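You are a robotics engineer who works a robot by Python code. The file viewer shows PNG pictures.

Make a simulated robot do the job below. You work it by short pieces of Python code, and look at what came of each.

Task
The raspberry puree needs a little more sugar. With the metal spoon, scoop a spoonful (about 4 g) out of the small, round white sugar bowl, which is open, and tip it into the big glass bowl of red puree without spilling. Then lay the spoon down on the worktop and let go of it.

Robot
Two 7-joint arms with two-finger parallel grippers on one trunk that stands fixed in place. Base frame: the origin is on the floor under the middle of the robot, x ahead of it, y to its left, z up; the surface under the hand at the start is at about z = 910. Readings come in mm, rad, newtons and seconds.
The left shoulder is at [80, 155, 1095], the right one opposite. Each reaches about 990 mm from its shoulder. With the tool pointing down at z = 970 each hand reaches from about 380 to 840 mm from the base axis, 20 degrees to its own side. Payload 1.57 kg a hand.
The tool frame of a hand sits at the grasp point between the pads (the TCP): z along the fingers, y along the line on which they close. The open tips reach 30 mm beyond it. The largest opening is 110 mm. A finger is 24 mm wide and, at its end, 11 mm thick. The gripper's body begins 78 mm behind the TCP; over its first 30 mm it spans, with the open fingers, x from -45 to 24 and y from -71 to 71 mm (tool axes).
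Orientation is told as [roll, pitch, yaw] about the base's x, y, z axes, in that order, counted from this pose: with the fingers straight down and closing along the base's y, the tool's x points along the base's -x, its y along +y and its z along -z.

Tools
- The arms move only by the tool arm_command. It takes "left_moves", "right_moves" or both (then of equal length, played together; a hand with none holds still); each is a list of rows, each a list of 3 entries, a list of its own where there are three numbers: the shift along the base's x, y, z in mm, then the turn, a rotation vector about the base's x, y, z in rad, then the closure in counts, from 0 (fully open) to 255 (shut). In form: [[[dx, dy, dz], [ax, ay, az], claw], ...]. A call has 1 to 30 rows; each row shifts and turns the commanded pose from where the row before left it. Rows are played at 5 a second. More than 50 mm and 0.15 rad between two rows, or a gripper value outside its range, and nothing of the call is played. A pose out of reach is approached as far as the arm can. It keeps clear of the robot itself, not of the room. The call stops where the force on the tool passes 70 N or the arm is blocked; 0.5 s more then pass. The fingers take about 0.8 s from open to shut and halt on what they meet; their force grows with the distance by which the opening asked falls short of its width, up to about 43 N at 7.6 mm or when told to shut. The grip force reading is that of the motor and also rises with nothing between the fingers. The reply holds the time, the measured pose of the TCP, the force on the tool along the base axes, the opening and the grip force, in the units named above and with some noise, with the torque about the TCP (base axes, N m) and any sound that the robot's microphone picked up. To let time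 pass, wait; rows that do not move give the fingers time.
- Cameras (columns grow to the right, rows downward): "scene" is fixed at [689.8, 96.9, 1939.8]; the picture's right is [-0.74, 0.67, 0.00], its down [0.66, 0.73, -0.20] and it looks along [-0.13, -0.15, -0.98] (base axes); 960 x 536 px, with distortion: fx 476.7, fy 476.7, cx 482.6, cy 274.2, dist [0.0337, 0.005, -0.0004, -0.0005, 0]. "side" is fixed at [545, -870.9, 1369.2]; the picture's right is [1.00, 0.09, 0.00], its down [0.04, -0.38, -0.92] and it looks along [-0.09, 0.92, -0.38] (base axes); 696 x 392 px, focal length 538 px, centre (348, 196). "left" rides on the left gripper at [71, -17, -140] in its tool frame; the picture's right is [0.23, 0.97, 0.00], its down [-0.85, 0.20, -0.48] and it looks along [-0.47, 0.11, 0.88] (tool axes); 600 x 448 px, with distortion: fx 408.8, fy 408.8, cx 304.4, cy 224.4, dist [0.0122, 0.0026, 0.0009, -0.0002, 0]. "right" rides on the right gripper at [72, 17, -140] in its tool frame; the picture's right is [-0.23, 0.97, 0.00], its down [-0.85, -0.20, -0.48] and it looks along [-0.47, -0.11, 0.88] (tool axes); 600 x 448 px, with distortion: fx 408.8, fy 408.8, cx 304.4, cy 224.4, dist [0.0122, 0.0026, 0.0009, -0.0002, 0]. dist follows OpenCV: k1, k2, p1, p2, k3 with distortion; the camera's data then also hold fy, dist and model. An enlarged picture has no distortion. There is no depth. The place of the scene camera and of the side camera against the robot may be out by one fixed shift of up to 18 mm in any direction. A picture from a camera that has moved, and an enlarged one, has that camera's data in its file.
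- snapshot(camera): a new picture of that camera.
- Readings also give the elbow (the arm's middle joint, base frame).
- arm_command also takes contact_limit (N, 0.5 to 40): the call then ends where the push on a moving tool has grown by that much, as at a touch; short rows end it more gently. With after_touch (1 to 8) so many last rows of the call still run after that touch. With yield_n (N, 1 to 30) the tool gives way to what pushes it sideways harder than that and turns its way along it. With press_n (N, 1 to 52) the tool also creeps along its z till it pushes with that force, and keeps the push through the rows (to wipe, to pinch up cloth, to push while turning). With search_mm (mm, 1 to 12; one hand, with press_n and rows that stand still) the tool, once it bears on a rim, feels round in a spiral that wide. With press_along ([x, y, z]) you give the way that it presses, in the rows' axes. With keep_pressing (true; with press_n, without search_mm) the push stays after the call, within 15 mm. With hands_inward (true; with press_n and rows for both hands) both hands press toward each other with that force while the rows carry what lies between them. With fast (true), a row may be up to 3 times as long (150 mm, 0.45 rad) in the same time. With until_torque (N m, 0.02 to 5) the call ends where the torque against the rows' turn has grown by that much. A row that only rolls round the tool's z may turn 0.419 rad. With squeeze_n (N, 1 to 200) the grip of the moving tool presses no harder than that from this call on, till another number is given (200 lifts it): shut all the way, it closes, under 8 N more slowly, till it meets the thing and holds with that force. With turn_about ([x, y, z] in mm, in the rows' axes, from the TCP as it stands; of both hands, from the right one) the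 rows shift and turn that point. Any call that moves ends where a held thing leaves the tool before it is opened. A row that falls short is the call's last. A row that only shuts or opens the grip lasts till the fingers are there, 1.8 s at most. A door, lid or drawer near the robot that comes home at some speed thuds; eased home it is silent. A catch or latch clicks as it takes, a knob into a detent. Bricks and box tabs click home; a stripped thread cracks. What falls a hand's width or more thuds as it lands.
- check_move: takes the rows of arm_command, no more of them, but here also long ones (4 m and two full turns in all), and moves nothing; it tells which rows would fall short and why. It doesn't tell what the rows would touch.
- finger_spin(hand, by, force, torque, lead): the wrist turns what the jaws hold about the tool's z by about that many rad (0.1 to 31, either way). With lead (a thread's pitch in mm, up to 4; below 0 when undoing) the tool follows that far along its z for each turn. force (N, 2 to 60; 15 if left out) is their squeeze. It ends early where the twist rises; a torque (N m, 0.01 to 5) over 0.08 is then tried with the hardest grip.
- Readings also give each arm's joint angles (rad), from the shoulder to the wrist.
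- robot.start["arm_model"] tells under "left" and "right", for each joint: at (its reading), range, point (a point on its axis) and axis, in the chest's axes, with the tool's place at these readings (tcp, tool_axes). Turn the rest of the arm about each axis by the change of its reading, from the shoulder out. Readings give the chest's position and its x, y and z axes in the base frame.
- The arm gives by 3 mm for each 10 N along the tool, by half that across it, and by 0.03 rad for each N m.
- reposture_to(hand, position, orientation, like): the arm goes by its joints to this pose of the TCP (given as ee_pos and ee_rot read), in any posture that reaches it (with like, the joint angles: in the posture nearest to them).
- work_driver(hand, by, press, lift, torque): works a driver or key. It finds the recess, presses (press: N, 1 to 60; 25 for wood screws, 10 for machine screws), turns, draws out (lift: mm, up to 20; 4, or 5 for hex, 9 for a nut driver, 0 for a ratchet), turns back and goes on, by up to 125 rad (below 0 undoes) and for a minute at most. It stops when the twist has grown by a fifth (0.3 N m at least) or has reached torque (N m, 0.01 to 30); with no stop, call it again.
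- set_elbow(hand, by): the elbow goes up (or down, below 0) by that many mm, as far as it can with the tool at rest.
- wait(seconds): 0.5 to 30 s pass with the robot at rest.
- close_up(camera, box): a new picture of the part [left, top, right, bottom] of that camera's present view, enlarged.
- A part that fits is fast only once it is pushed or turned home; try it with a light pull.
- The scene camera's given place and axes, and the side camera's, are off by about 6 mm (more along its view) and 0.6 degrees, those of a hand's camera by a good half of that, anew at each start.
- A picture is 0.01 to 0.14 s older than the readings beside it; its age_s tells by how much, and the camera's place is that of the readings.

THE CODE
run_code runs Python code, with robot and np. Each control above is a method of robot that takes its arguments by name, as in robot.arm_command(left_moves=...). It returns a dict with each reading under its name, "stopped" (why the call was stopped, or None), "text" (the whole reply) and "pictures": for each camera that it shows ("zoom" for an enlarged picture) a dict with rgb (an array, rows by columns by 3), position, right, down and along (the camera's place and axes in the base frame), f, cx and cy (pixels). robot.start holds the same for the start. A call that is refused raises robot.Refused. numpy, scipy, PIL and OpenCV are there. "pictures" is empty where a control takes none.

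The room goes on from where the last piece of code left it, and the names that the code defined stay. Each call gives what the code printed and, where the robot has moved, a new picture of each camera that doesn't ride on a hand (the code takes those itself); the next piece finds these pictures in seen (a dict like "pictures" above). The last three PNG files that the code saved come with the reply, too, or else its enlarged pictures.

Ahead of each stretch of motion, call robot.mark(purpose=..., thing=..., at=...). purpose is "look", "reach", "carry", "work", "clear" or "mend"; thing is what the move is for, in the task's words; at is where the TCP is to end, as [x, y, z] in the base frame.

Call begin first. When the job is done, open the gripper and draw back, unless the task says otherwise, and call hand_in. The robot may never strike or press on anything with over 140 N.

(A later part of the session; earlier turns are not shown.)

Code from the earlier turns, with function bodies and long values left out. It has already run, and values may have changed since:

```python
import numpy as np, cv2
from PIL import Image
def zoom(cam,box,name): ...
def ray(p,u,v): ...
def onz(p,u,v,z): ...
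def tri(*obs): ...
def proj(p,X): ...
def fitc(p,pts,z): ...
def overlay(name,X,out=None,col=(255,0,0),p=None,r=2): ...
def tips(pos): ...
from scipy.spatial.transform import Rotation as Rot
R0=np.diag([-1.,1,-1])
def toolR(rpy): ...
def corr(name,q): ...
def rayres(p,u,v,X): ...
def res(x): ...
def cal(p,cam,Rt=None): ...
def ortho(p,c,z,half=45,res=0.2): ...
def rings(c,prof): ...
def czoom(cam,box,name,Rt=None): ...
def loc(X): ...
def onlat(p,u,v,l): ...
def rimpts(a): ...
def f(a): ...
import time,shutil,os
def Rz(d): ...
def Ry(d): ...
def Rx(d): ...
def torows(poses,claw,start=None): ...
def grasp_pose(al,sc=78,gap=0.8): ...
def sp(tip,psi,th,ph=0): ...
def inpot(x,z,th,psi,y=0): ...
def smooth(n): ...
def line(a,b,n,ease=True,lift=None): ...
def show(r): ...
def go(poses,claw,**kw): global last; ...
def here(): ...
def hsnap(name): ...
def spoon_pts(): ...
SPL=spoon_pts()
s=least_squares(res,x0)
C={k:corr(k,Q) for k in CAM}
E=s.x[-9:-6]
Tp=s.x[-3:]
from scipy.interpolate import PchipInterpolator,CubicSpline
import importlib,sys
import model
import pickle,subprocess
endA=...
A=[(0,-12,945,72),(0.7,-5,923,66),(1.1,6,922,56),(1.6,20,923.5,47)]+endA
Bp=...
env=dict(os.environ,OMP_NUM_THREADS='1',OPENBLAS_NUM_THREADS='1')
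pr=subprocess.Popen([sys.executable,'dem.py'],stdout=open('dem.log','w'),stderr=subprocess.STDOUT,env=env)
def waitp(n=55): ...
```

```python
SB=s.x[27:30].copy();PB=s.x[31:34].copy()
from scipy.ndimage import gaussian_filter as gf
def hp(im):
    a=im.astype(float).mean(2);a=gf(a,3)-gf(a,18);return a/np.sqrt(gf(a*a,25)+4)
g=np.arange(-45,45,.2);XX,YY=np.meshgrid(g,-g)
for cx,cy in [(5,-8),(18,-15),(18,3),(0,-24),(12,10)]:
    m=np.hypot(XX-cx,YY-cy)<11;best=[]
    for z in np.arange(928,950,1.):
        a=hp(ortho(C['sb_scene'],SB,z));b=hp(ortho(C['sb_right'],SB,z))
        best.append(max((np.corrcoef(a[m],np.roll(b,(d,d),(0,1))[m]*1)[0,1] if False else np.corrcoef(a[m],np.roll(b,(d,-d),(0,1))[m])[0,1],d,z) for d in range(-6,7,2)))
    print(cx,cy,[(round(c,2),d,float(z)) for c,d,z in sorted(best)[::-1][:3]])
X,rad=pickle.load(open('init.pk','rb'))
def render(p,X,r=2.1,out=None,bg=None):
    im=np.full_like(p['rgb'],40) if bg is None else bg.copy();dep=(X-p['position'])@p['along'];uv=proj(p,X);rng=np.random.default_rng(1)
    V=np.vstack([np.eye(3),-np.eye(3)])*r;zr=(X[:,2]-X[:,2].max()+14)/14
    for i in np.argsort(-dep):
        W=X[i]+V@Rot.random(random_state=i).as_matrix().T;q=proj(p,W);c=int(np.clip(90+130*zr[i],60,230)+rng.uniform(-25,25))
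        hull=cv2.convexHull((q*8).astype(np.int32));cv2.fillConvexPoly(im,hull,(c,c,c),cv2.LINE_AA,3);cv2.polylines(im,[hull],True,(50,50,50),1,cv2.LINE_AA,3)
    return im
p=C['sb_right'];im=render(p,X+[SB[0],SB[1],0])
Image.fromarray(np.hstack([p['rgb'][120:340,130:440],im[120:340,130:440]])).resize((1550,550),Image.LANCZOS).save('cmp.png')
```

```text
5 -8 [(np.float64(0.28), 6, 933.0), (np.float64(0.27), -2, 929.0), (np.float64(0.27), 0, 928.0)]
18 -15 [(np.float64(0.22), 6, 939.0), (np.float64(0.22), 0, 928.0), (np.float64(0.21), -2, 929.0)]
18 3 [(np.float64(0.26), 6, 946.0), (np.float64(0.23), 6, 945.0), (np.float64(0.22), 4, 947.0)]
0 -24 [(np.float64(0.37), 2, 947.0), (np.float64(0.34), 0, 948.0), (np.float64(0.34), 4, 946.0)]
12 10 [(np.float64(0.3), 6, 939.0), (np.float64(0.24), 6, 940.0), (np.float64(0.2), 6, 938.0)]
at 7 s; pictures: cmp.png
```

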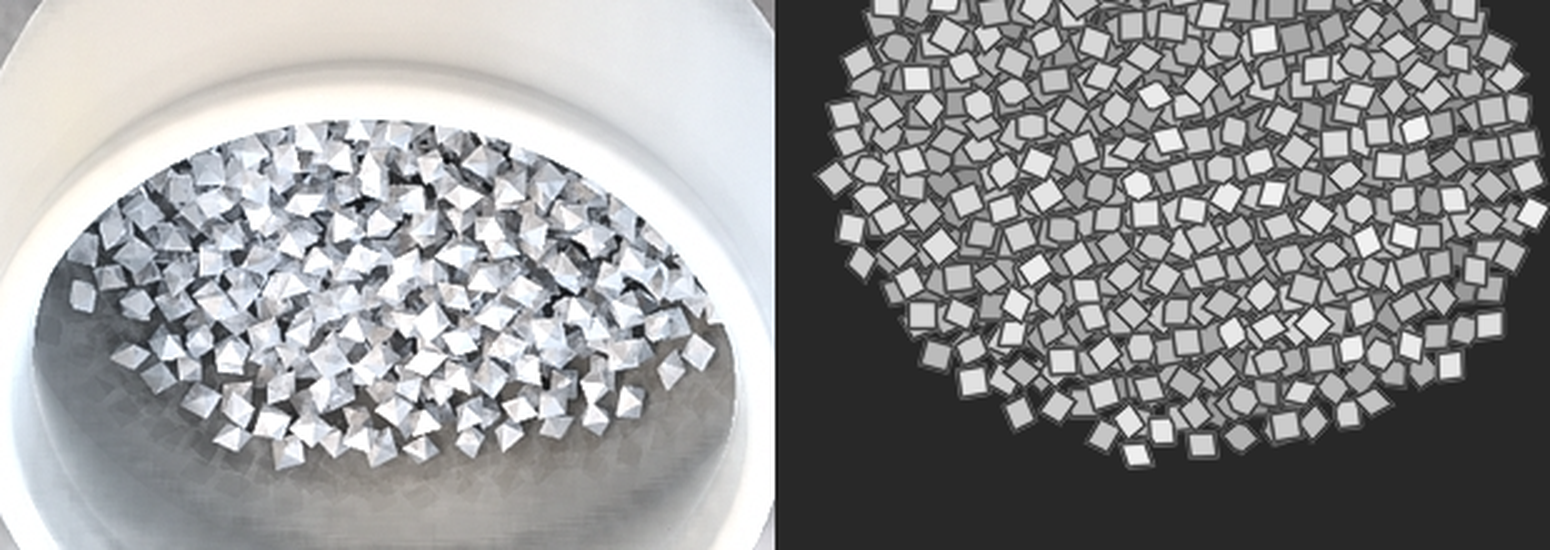

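```python
t4,e4=tri((C['sp4_scene'],461,474),(C['sp4_side'],539,111));n4,_=tri((C['sp4_scene'],454,333),(C['sp4_side'],421,159));en4,e2=tri((C['h3'],262,24),(C['sp4_side'],158,323))
print(t4,e4,n4,en4,e2, 'before',Tp,E,tri((C['h2'],266,21),(C['sp3_side'],152,321)))
d=t4-en4;PSI=np.degrees(np.arctan2(d[1],d[0]));print(PSI,np.linalg.norm(d))
TIP0=np.r_[t4[:2],925.8];Rs0=Rz(PSI)
pt=np.array(last['right_ee_pos']);Rt=toolR(last['right_ee_rot'])
REL=dict(R=Rs0.T@Rt,p=Rs0.T@(pt-TIP0));print(REL['p'],Rot.from_matrix(REL['R']@R0.T).as_rotvec(degrees=True))
GRASP=(pt.copy(),Rt.copy())
for k in['h3','sp4_scene','sp4_side']:overlay(k,TIP0+SPL@Rs0.T,p=C[k],r=1)
HS=60
seq=[sp(TIP0+[10,-10,60],PSI,0),inpot(-6,1000,62,HS),inpot(-5,945,65,HS),inpot(2,925,59,HS),inpot(26,930,40,HS),inpot(30,990,0,HS)]
print(robot.check_move(right_moves=torows(seq,255))['text'].split('\n')[0])
for x,z,th in [(-2,1000,60),(-2,980,62),(-2,965,63),(-2,945,63),(-1,935,62),(2,925,60),(11,925,52),(21,927,45.5),(26,930,41),(29.5,934,37),(32,939,33),(33,944,29.5),(33,950,25.5),(31,966,14.5),(29.5,976,7),(29.5,986,0)]:
    print(x,z,th,np.round(model.clear(x,z,th),1))
```

```text
[478.1 -72.5 925.7] [0.3, 0.3] [ 438.6 -119.9  928.5] [ 359.  -216.6  914.1] [1.6, 1.6] before [477.5 -72.5 926. ] [ 358.3 -217.5  916.3] (array([ 357.4, -215.8,  914.5]), [0.9, 0.9])
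50.4259495290989 187.30771473700702
[-117.1   -0.4   19.2] [-0.1 -9.   0.3]
every row is in reach
-2 1000 60 [36.7 32.8]
-2 980 62 [19.1 18. ]
-2 965 63 [ 9.2 10. ]
-2 945 63 [ 1.6 10.8]
-1 935 62 [ 1.5 14. ]
2 925 60 [4.4 6.3]
11 925 52 [4.1 6.2]
21 927 45.5 [4.2 6.3]
26 930 41 [3.5 5.5]
29.5 934 37 [3.3 5.2]
32 939 33 [3.4 5.8]
33 944 29.5 [3.7 6.3]
33 950 25.5 [4.1 5.5]
31 966 14.5 [4.8 3.2]
29.5 976 7 [5.4 3.7]
29.5 986 0 [7.3 8.6]
at 7 s; pictures: scene, side, h3_o.png, sp4_scene_o.png, sp4_side_o.png
```

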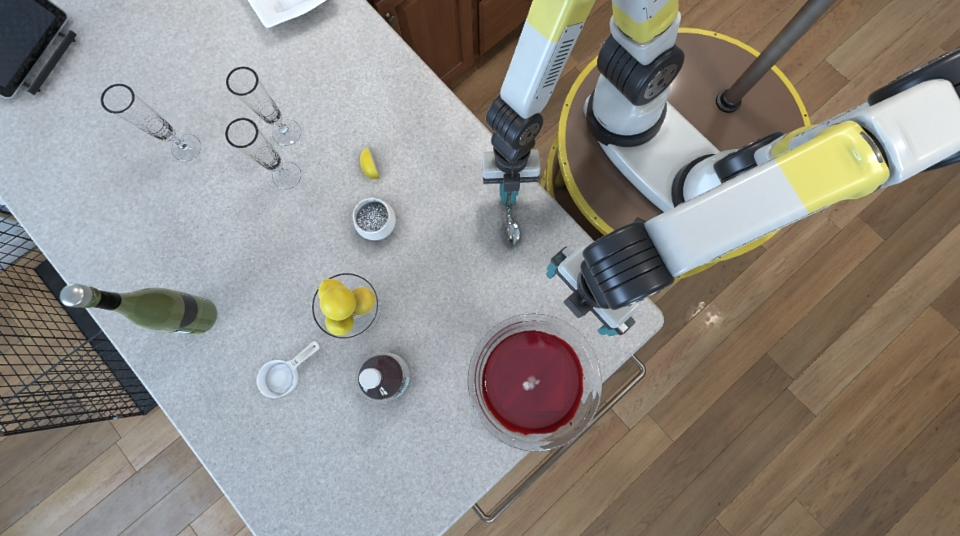

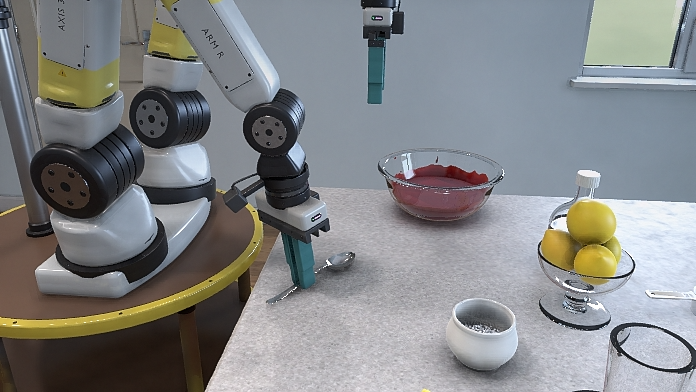

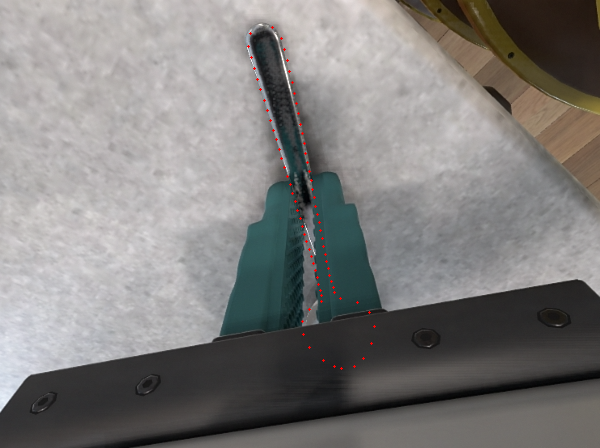

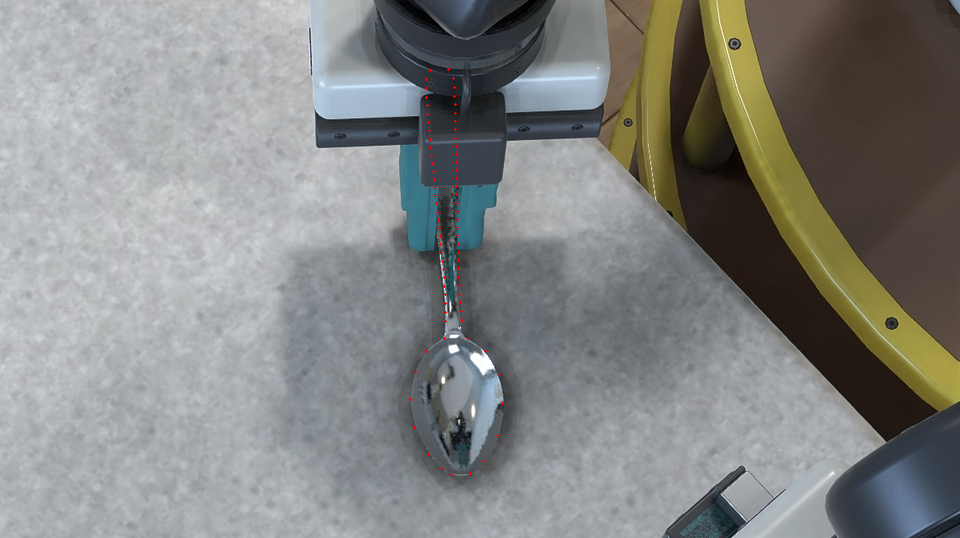

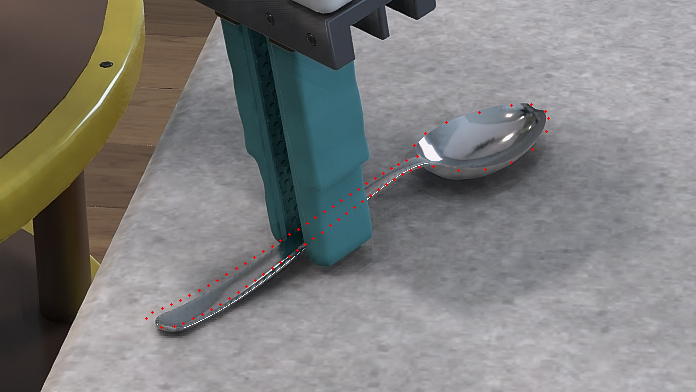

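```python
def spath(W,dt=0.2):
    W=np.array(W,float);t=np.arange(dt,W[-1,0]+1e-6,dt);return PchipInterpolator(W[:,0],W[:,1:])(t)
def lim(poses,start=None):
    r=torows(poses,255,start);return len(r),round(max(np.linalg.norm(x[0]) for x in r),1),round(max(np.linalg.norm(x[1]) for x in r),3)
tipA=np.r_[SB[:2],0]+Rz(HS)@[6,0,0]+[0,0,1000]
W=[(0,*TIP0,PSI,0),(0.2,*(TIP0+[0,0,5]),PSI,0),(0.6,*(TIP0+[10,-13,42]),PSI+.5,2),(1.2,540,-152,1012,54,14),(1.8,620,-250,1022,58,31),(2.4,*(tipA+[-3,4,5]),HS,41),(2.6,*tipA,HS,42)]
P=[sp(w[:3],w[3],w[4]) for w in spath(W)];print(lim(P))
print(robot.check_move(right_moves=torows(P,255))['text'].split('\n')[0])
robot.mark(purpose='carry',thing='metal spoon to the sugar bowl',at=P[-1][0].round().tolist())
go(P,255)
def spoon_now():
    Rt=toolR(last['right_ee_rot']);Rs=Rt@REL['R'].T;return np.array(last['right_ee_pos'])-Rs@REL['p'],Rs
def look(tag,sbox=[330,165,420,255],dbox=[410,230,540,380],ov=True):
    t,Rs=spoon_now();print('tip',t,'in pot',Rz(HS).T@(t-np.r_[SB[:2],0]),'ypr',Rot.from_matrix(Rs).as_euler('ZYX',degrees=True))
    for cam,box in(('scene',sbox),('side',dbox)):
        k=tag+'_'+cam;czoom(cam,box,k)
        if ov:overlay(k,np.vstack([t+SPL@Rs.T,rings(SB,[(34.5,978.2)])[::3]]),k,p=C[k],r=1)
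hsnap('h4');look('a')
```

```text
(13, np.float64(50.4), np.float64(0.111))
every row is in reach
Traceback (most recent call last):
  File "code24", line 10, in <module>
    go(P,255)
    ~~^^^^^^^
  File "code14", line 11, in go
    r=robot.arm_command(right_moves=torows(poses,claw),**kw);last=r
Refused: row 8 steps farther than a row can; nothing moved
at 7 s; pictures: scene, side
```

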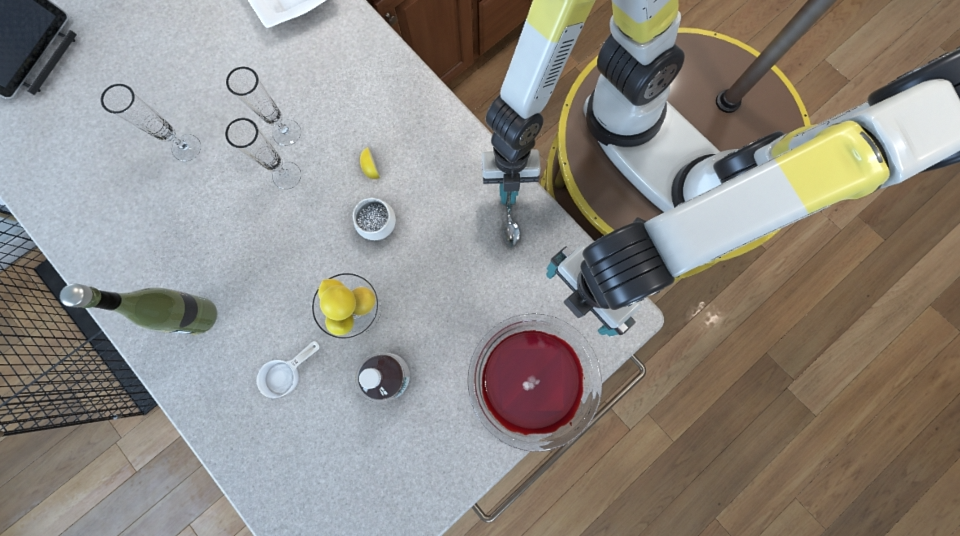

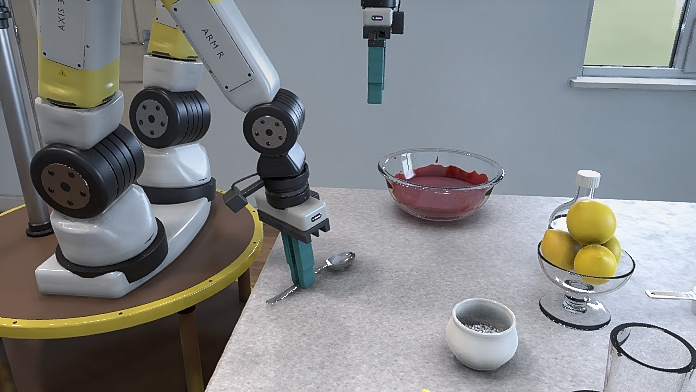

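```python
P=[sp(w[:3],w[3],w[4]) for w in spath(W,2.6/15)];print(lim(P))
robot.mark(purpose='carry',thing='metal spoon to the sugar bowl',at=P[-1][0].round().tolist())
go(P,255)
def spoon_now():
    Rt=toolR(last['right_ee_rot']);Rs=Rt@REL['R'].T;return np.array(last['right_ee_pos'])-Rs@REL['p'],Rs
def look(tag,sbox=[330,165,420,255],dbox=[410,230,540,380],ov=True):
    t,Rs=spoon_now();print('tip',t,'in pot',Rz(HS).T@(t-np.r_[SB[:2],0]),'ypr',Rot.from_matrix(Rs).as_euler('ZYX',degrees=True))
    for cam,box in(('scene',sbox),('side',dbox)):
        k=tag+'_'+cam;czoom(cam,box,k)
        if ov:overlay(k,np.vstack([t+SPL@Rs.T,rings(SB,[(34.5,978.2)])[::3]]),k,p=C[k],r=1)
hsnap('h4');look('a')
```

```text
(15, np.float64(44.1), np.float64(0.097))
stopped None t 10.5 pos [624.8, -368.2, 1093.2] rot [0.001, 0.575, 1.051] F [-0.9, 0.0, -0.6] T [-0.03, -0.01, -0.02] open 7.8 38.5 q [0.051, 0.651, -0.094, 1.241, -0.627, 1.506, -1.035]
tip [ 661.9 -303.8 1000.7] in pot [   5.3    0.2 1000.7] ypr [59.8 41.9 -0.1]
at 10 s; pictures: scene, side, h4.png, a_scene.png, a_side.png
```

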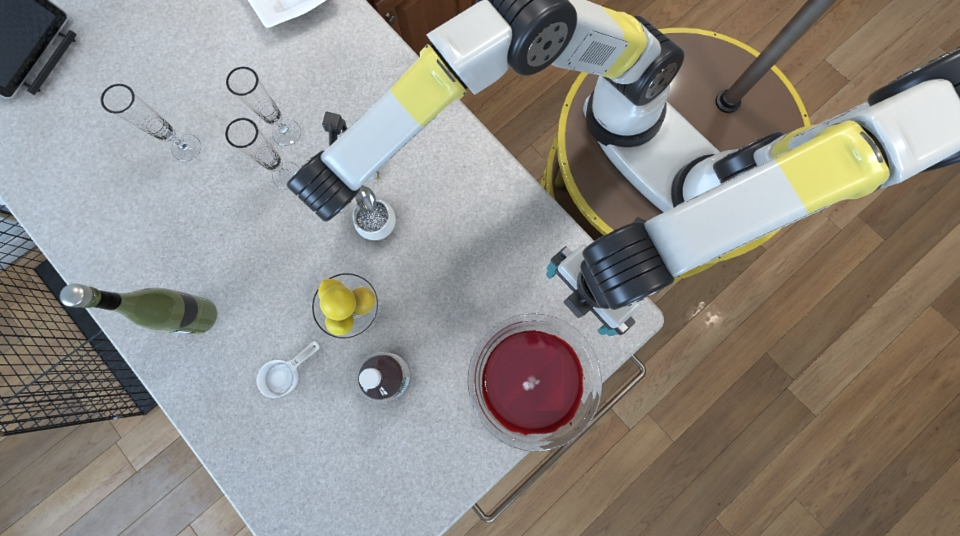

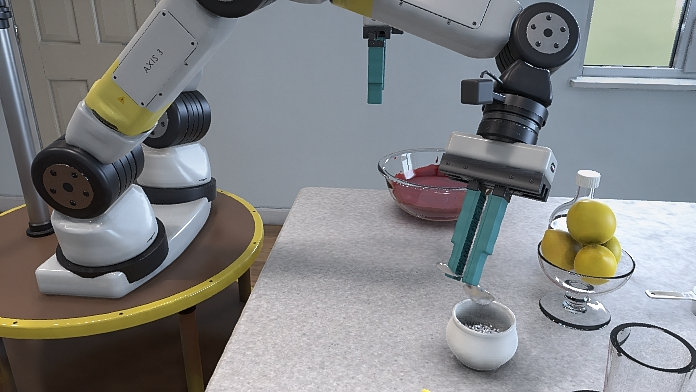

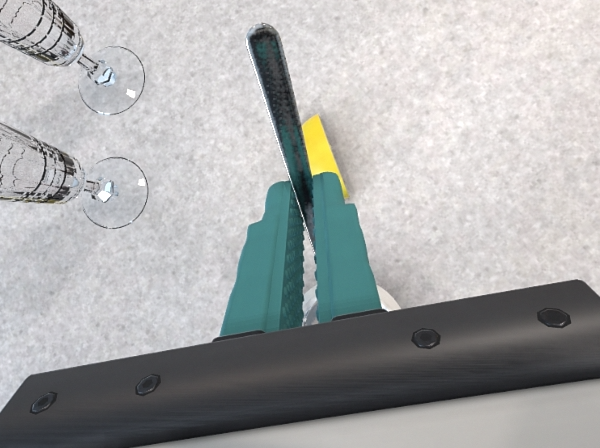

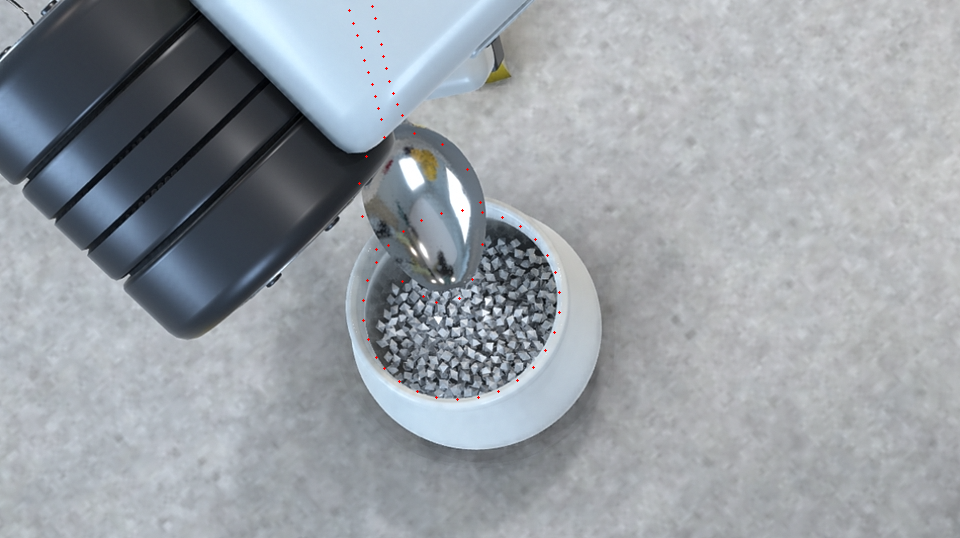

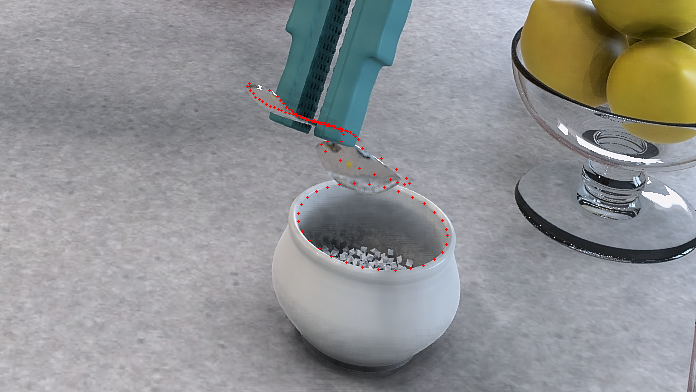

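```python
t,Rs=spoon_now()
czoom('scene',[345,178,395,222],'a2_scene');czoom('side',[435,252,505,312],'a2_side')
def rimloc():
    a=np.r_[np.linspace(0,1,5),np.arange(1.5,60,1.5)];w=model.wa(a)
    return np.vstack([np.stack([-a,sg*w,-1+2.2*((30-a)/30)**2],1) for sg in(1,-1)])
RIM=rimloc()
for k in('a2_scene','a2_side'):overlay(k,np.vstack([t+RIM@Rs.T,t+SPL[:62]@Rs.T]),p=C[k],r=1)
print(proj(C['a2_scene'],t),proj(C['a2_side'],t))
```

```text
[[476.7 451.1]] [[463.  304.1]]
at 10 s; pictures: a2_side.png, a2_scene_o.png, a2_side_o.png
```

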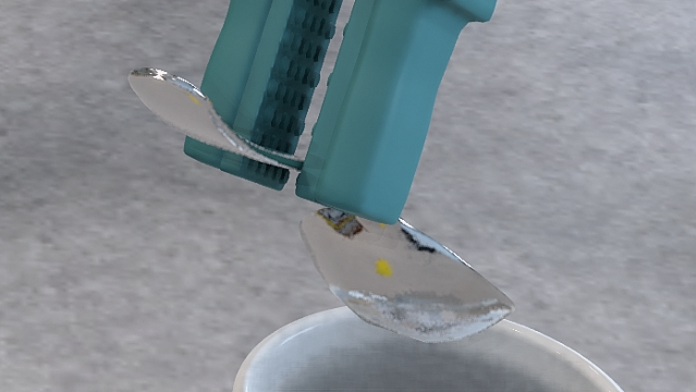

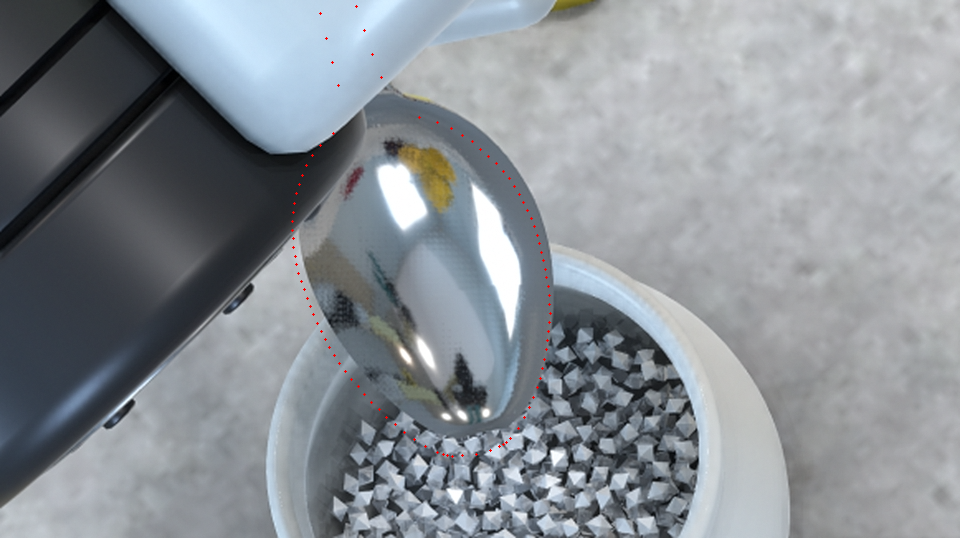

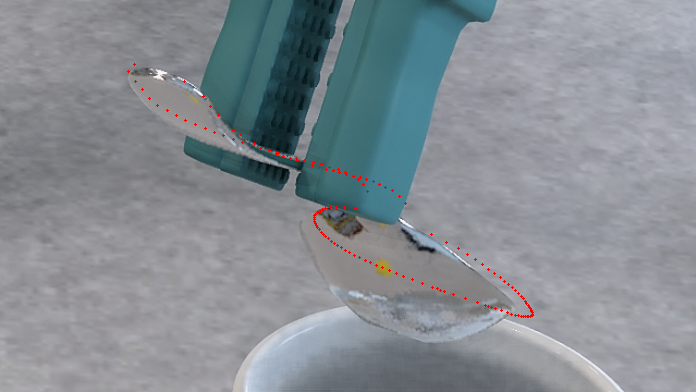

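```python
Rt=toolR(last['right_ee_rot']);pt=np.array(last['right_ee_pos'])
czoom('right',[285,255,415,340],'h4z',Rt)
prof=[(37.5,979),(38,976),(37,972),(39,965),(42,956),(44,947),(43,940),(40.5,934),(35.5,926)]
overlay('h4z',rings(SB,prof),'h4z_o',p=C['h4z'],r=1)
F=np.array([pt+Rt@[x,y,30] for x in(-11.5,11.5) for y in(-15,-4.6,4.6,15)])
overlay('a2_side',F,p=C['a2_side'],r=2);print(proj(C['a2_side'],F))
A=[];b=[]
for k,d in(('a2_scene',(3,-22)),('a2_side',(-16,-3))):
    J=np.array([(proj(C[k],t+e)-proj(C[k],t))[0] for e in np.eye(3)]).T;A+=list(J);b+=list(d)
dl=np.linalg.lstsq(np.array(A),np.array(b),rcond=None)[0];print(dl,np.array(A)@dl-b,'pot frame',Rz(HS).T@dl,'spoon frame',Rs.T@dl)
```

```text
[[401.3 240.3]
 [341.1 219.7]
 [288.8 201.9]
 [230.7 182. ]
 [360.9 226. ]
 [299.  204.9]
 [245.2 186.5]
 [185.6 166.2]]
[-3.  -1.9  1.7] [ 1.5 -0.9  2.   0.1] pot frame [-3.2  1.7  1.7] spoon frame [-3.5  1.7 -0.9]
at 10 s; pictures: h4z.png, h4z_o.png, a2_side_o.png
```

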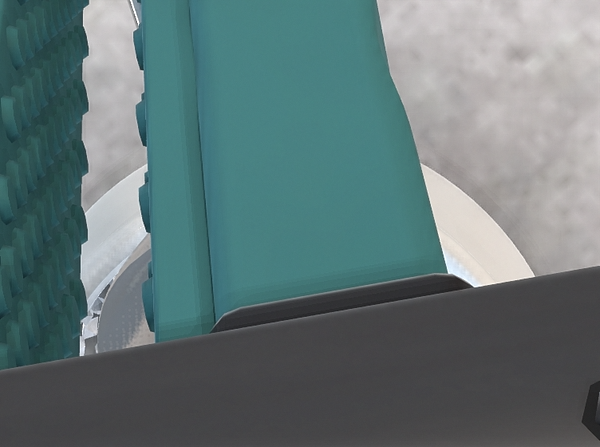

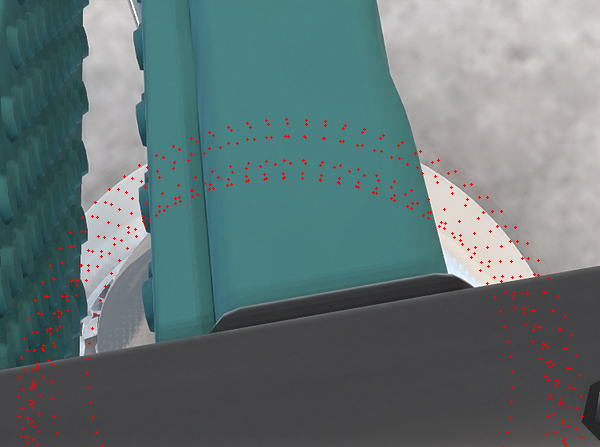

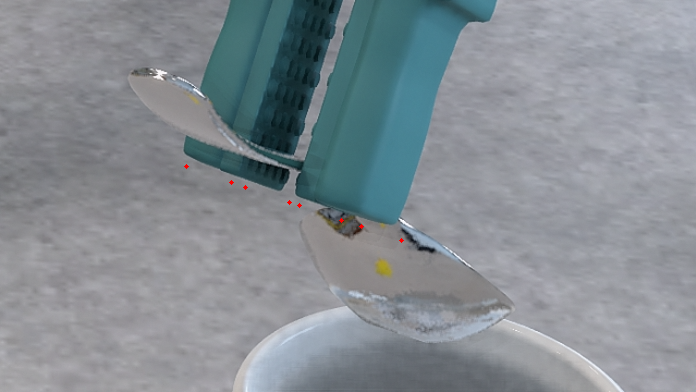

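```python
DL=dl.copy()
def inpot(x,z,th,psi=60,y=0):
    return sp(np.r_[SB[:2],0]+Rz(psi)@[x,y,0]+[0,0,z]-DL,psi,th)
def spoon_now():
    Rt=toolR(last['right_ee_rot']);Rs=Rt@REL['R'].T;return np.array(last['right_ee_pos'])-Rs@REL['p']+DL,Rs
W=[(0,2.8,1001.7,42),(0.6,3.5,981,55),(1.0,2.5,959,62),(1.3,1,943,63.5),(1.9,2.8,925.5,59.5),(2.4,11,925,52),(2.9,21,927,45.5),(3.3,26,930,41),(3.7,29.5,934,37),(4.1,32,939,33),(4.5,33,944,29.5),(4.9,33,950,25.5),(5.6,30.5,965,15)]
T=spath(W);print([round(float(min(model.clear(*w))),1) for w in T])
P=[inpot(*w) for w in T];print(lim(P))
txt=robot.check_move(right_moves=torows(P,255))['text'].split('\n')[0];print(txt)
assert 'every row' in txt and min(min(model.clear(*w)) for w in T)>2.5
robot.mark(purpose='work',thing='scoop sugar with the metal spoon',at=P[-1][0].round().tolist())
go(P,255,contact_limit=3.5)
hsnap('h5');look('b',sbox=[340,182,405,248],dbox=[420,265,540,380],ov=False)
```

```text
[27.9, 24.0, 19.6, 14.5, 9.7, 5.5, 4.4, 4.3, 4.7, 4.9, 4.7, 4.1, 4.1, 4.3, 4.0, 3.7, 3.4, 3.3, 3.3, 3.4, 3.5, 3.7, 3.8, 4.0, 4.2, 4.2, 4.1, 3.9]
(28, np.float64(10.7), np.float64(0.081))
every row is in reach
stopped None t 18.0 pos [625.6, -375.0, 1013.3] rot [0.0, 0.104, 1.052] F [0.9, 0.8, -0.4] T [-0.05, 0.0, 0.01] open 7.8 38.6 q [0.342, 0.585, 0.072, 1.431, -0.326, 1.124, -1.19]
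tip [ 676.4 -283.1  966.2] in pot [ 30.5  -2.  966.2] ypr [59.9 15.   0. ]
at 18 s; pictures: scene, side, h5.png, b_scene.png, b_side.png
```

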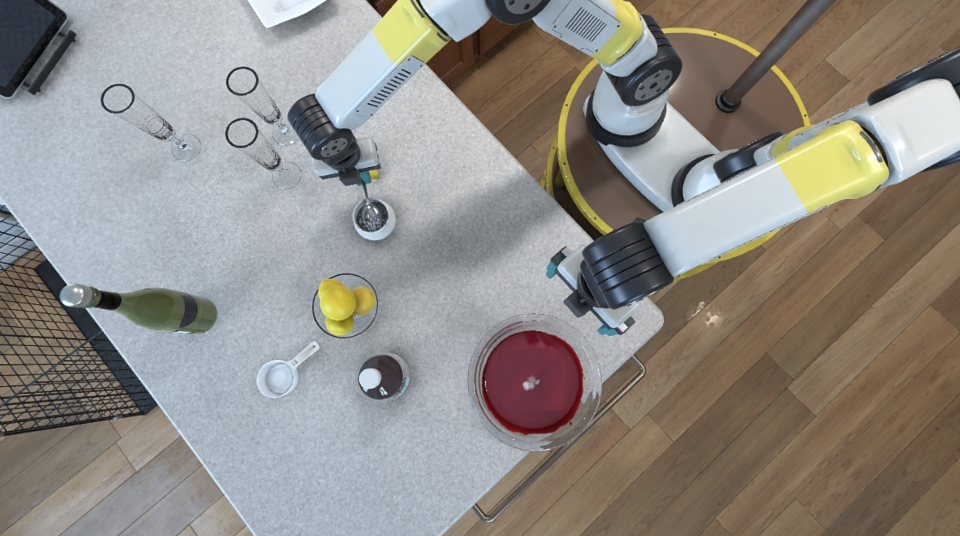

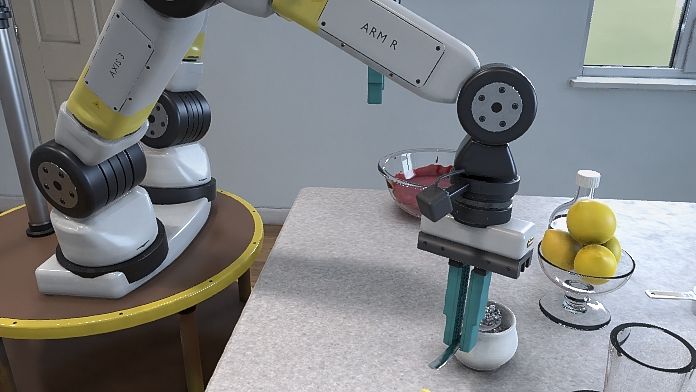

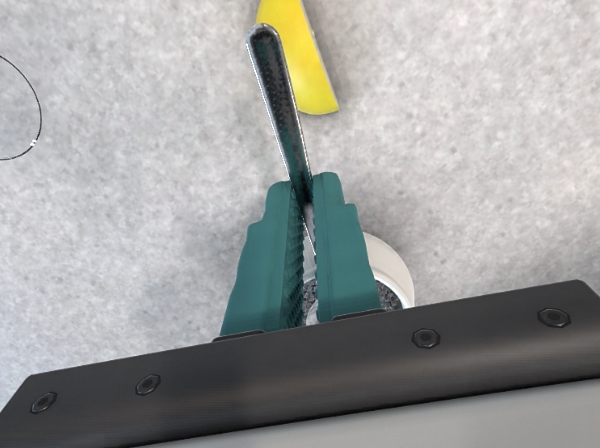

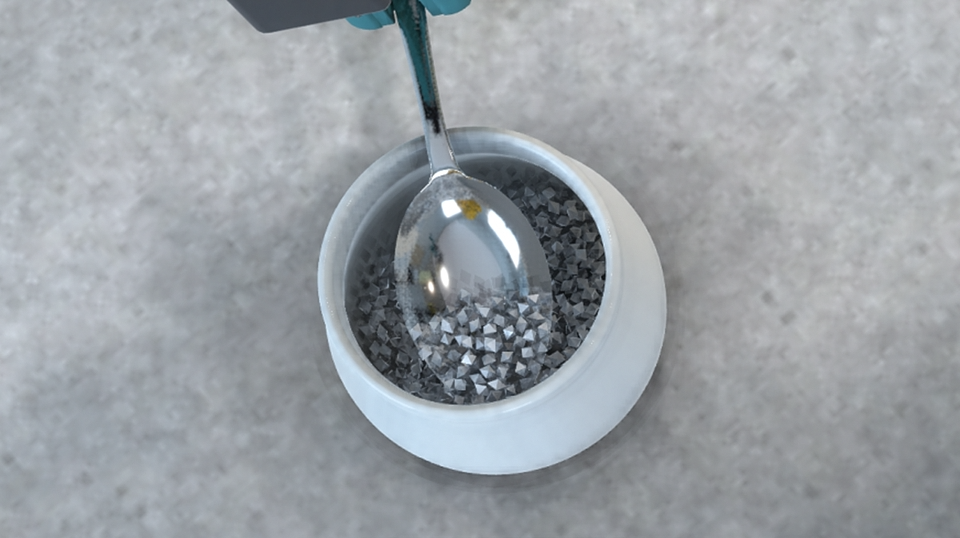

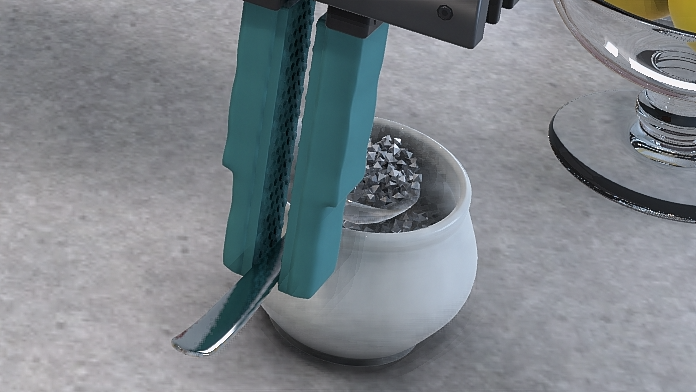

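```python
t,Rs=spoon_now()
czoom('scene',[352,196,392,236],'b2_scene');czoom('side',[468,292,516,338],'b2_side')
def grains(nm):
    X,_=pickle.load(open(nm,'rb'));X=X[X[:,2]>962];return X-[30,0,984]
def panel(k,crop,sc):
    p=C[k];L=[p['rgb']]
    for nm in('r_B_0.15.pk','r_B_0.45.pk'):
        im=render(p,t+grains(nm)@Rs.T,2.5)
        for u,v in proj(p,t+RIM@Rs.T):cv2.circle(im,(int(u),int(v)),2,(255,0,0),-1)
        L.append(im)
    a=L[0].copy()
    for u,v in proj(p,t+RIM@Rs.T)[::2]:cv2.circle(a,(int(u),int(v)),1,(255,0,0),-1)
    L[0]=a
    im=np.hstack([x[crop[1]:crop[3],crop[0]:crop[2]] for x in L]);Image.fromarray(im).resize((int(im.shape[1]*sc),int(im.shape[0]*sc)),Image.LANCZOS).save(k+'_c.png')
panel('b2_scene',(290,80,650,520),1.4);panel('b2_side',(170,30,500,330),1.5)
```

```text
at 18 s; pictures: b2_side.png, b2_scene_c.png, b2_side_c.png
```

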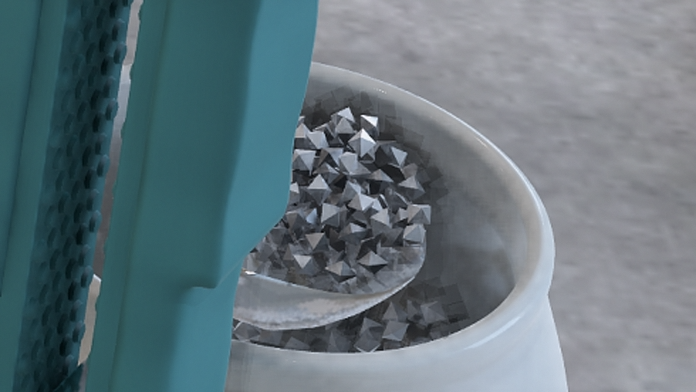

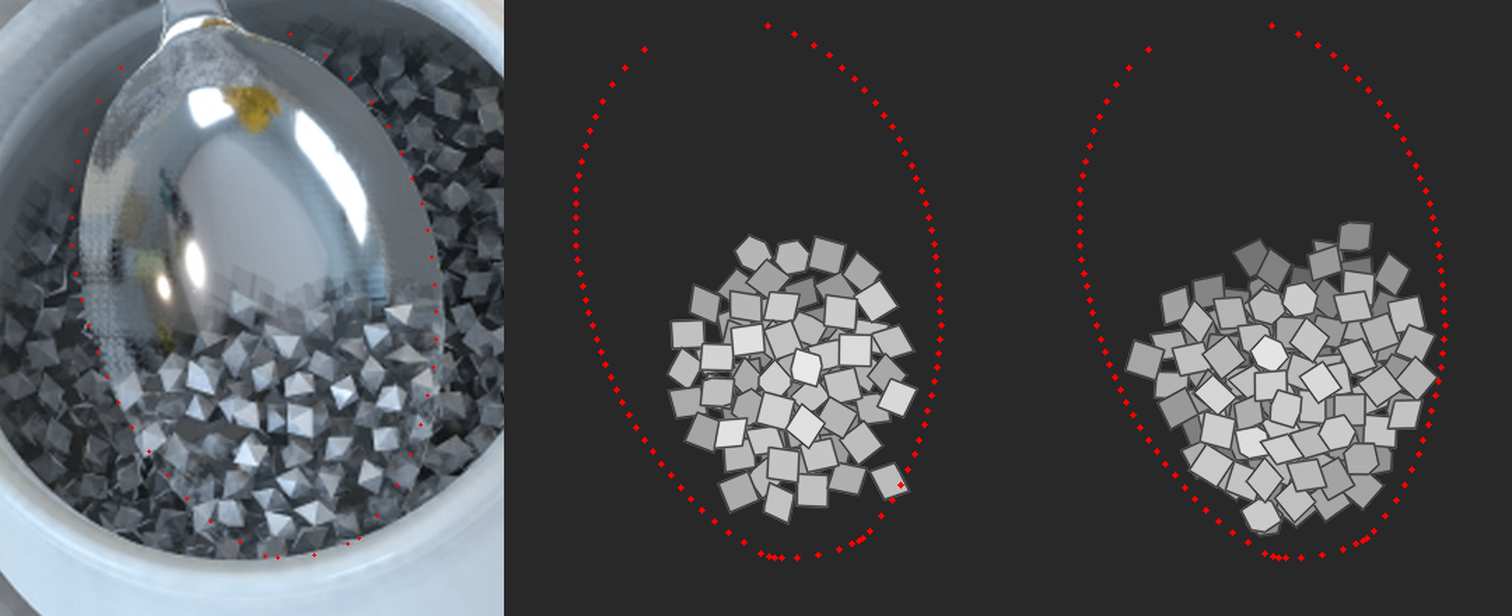

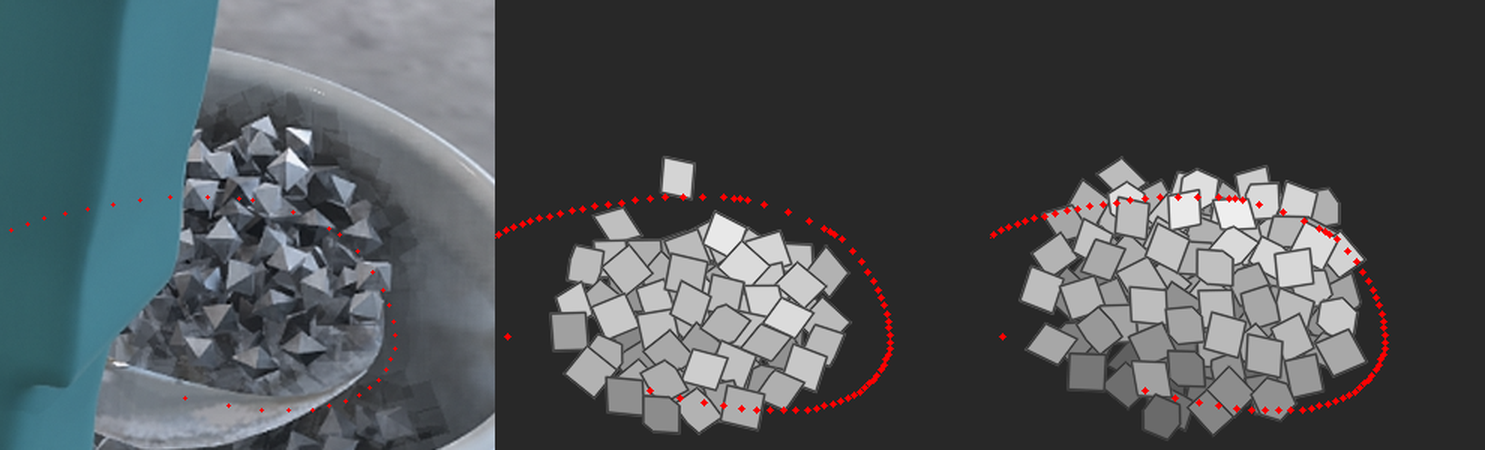

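```python
W=[(0,30.5,965,15),(0.6,29,974,8.5),(1.1,28,986,1),(1.6,27,1002,-5),(2.0,26,1013,-8),(2.4,25.5,1018,-9)]
T=spath(W);print([round(float(min(model.clear(*w))),1) for w in T])
P=[inpot(*w,y=min(1.5,.5*(i+1))) for i,w in enumerate(T)];print(lim(P))
robot.mark(purpose='work',thing='lift the spoonful out of the sugar bowl',at=P[-1][0].round().tolist())
go(P,255)
look('c',sbox=[335,178,405,248],dbox=[440,255,530,345],ov=False)
```

```text
[3.9, 3.8, 4.2, 5.1, 6.5, 8.2, 11.2, 14.6, 18.3, 21.5, 23.6, 25.0]
(12, np.float64(2.6), np.float64(0.055))
stopped None t 21.8 pos [615.7, -387.0, 1018.4] rot [-0.002, -0.311, 1.057] F [0.1, -0.7, -0.6] T [-0.02, -0.02, 0.0] open 7.8 38.8 q [0.67, 0.543, 0.258, 1.494, 0.04, 1.028, -1.541]
tip [ 671.2 -285.7 1019. ] in pot [  25.6    1.1 1019. ] ypr [60.2 -8.8  0.1]
at 22 s; pictures: scene, side, c_scene.png, c_side.png
```

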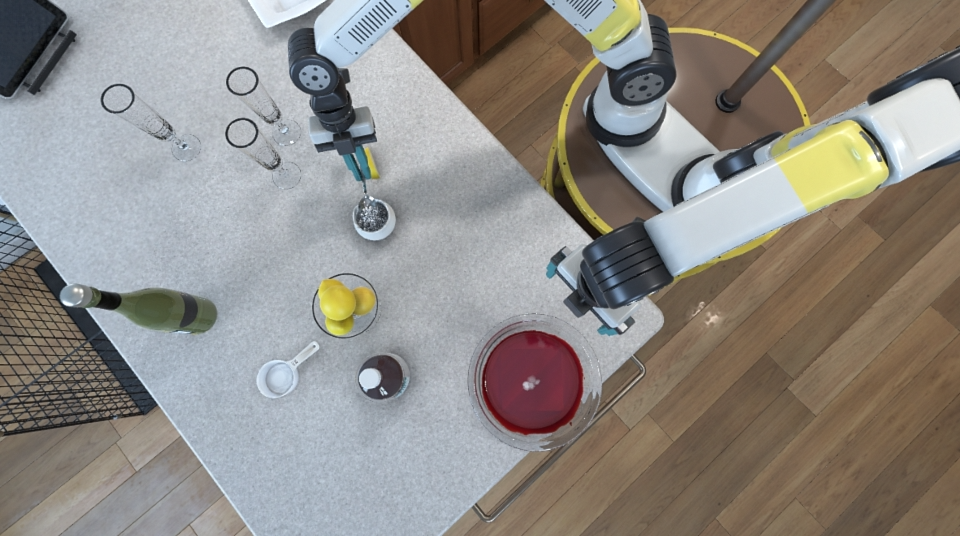

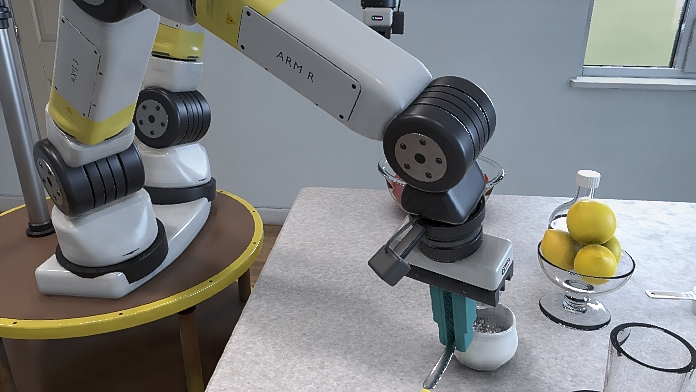

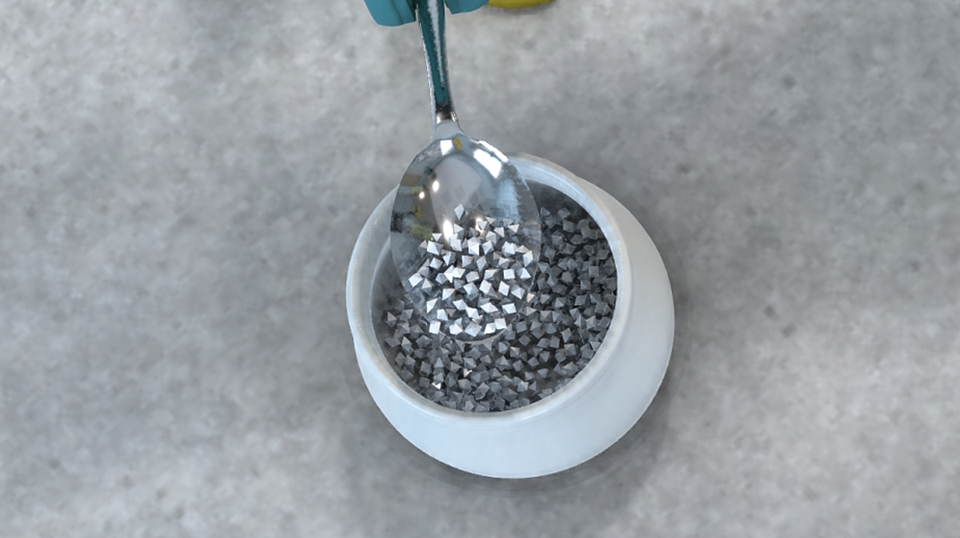

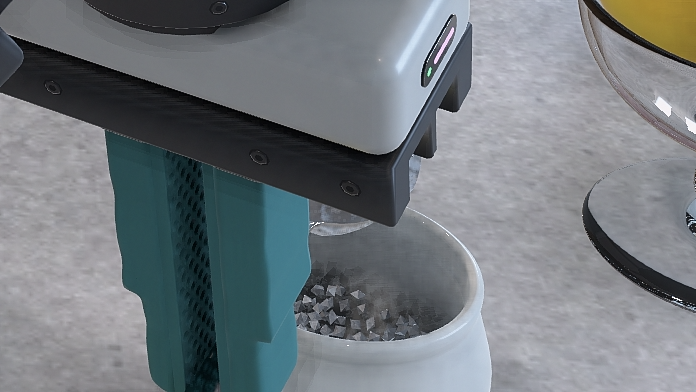

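```python
t,Rs=spoon_now()
czoom('scene',[350,190,386,226],'c2_scene');panel('c2_scene',(320,60,640,520),1.6)
pc=np.r_[PB[:2],0]
def pour(psi,th,ph,z,off=(0,0)):
    # pose with the middle of the spoon's bowl at the puree's centre
    Rs=Rz(psi)@Ry(th)@Rx(ph);return sp(pc+[off[0],off[1],z]+Rs@[25,0,0],psi,th,ph)
for psi0,psi,th,ph in [(85,45,25,85),(85,40,30,90),(85,35,30,95),(85,30,35,90),(85,95,30,-90),(85,105,30,-90),(85,115,30,-90)]:
    seq=[sp([660,-200,1060],65,-8),pour(psi0,-5,0,1050,(0,-10)),pour((psi0+psi)/2,th/2,ph/2,1030,(0,-10)),pour(psi,th,ph,1015,(0,-10))];P=seq[-1]
    print(psi,th,ph,P[0],P[0]-243*P[1][:,2],robot.check_move(right_moves=torows(seq,255))['text'].split('\n')[0])
```

```text
45 25 85 [ 588.4   78.1 1055.1] [ 739.4 -109.  1090.3] every row is in reach
40 30 90 [ 584.6   84.2 1060.7] [ 713.8 -120.7 1079.9] every row is in reach
35 30 95 [ 578.3   88.3 1059.3] [ 680.  -132.4 1060.4] every row is in reach
30 35 90 [ 577.6   95.8 1067.5] [ 670.7 -127.5 1089.5] every row is in reach
95 30 -90 [ 621.3   69.4 1061.4] [ 385.1   15.5 1080.2] right hand would fall short: row 3, 4 (row 3: the arm would meet the other arm; short by 8.0 mm and 0.628 rad; another posture of the arm reaches the last pose)
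105 30 -90 [ 635.5   68.5 1061.4] [ 412.3  -25.6 1080.2] right hand would fall short: row 3, 4 (row 3: the arm would meet the other arm; short by 7.0 mm and 0.611 rad; another posture of the arm reaches the last pose)
115 30 -90 [ 649.7   70.1 1061.4] [ 446.1  -61.3 1080.2] right hand would fall short: row 3, 4 (row 3: the arm would meet the other arm; short by 9.0 mm and 0.611 rad; another posture of the arm reaches the last pose)
at 22 s; pictures: scene, side, c2_scene.png, c2_scene_c.png
```

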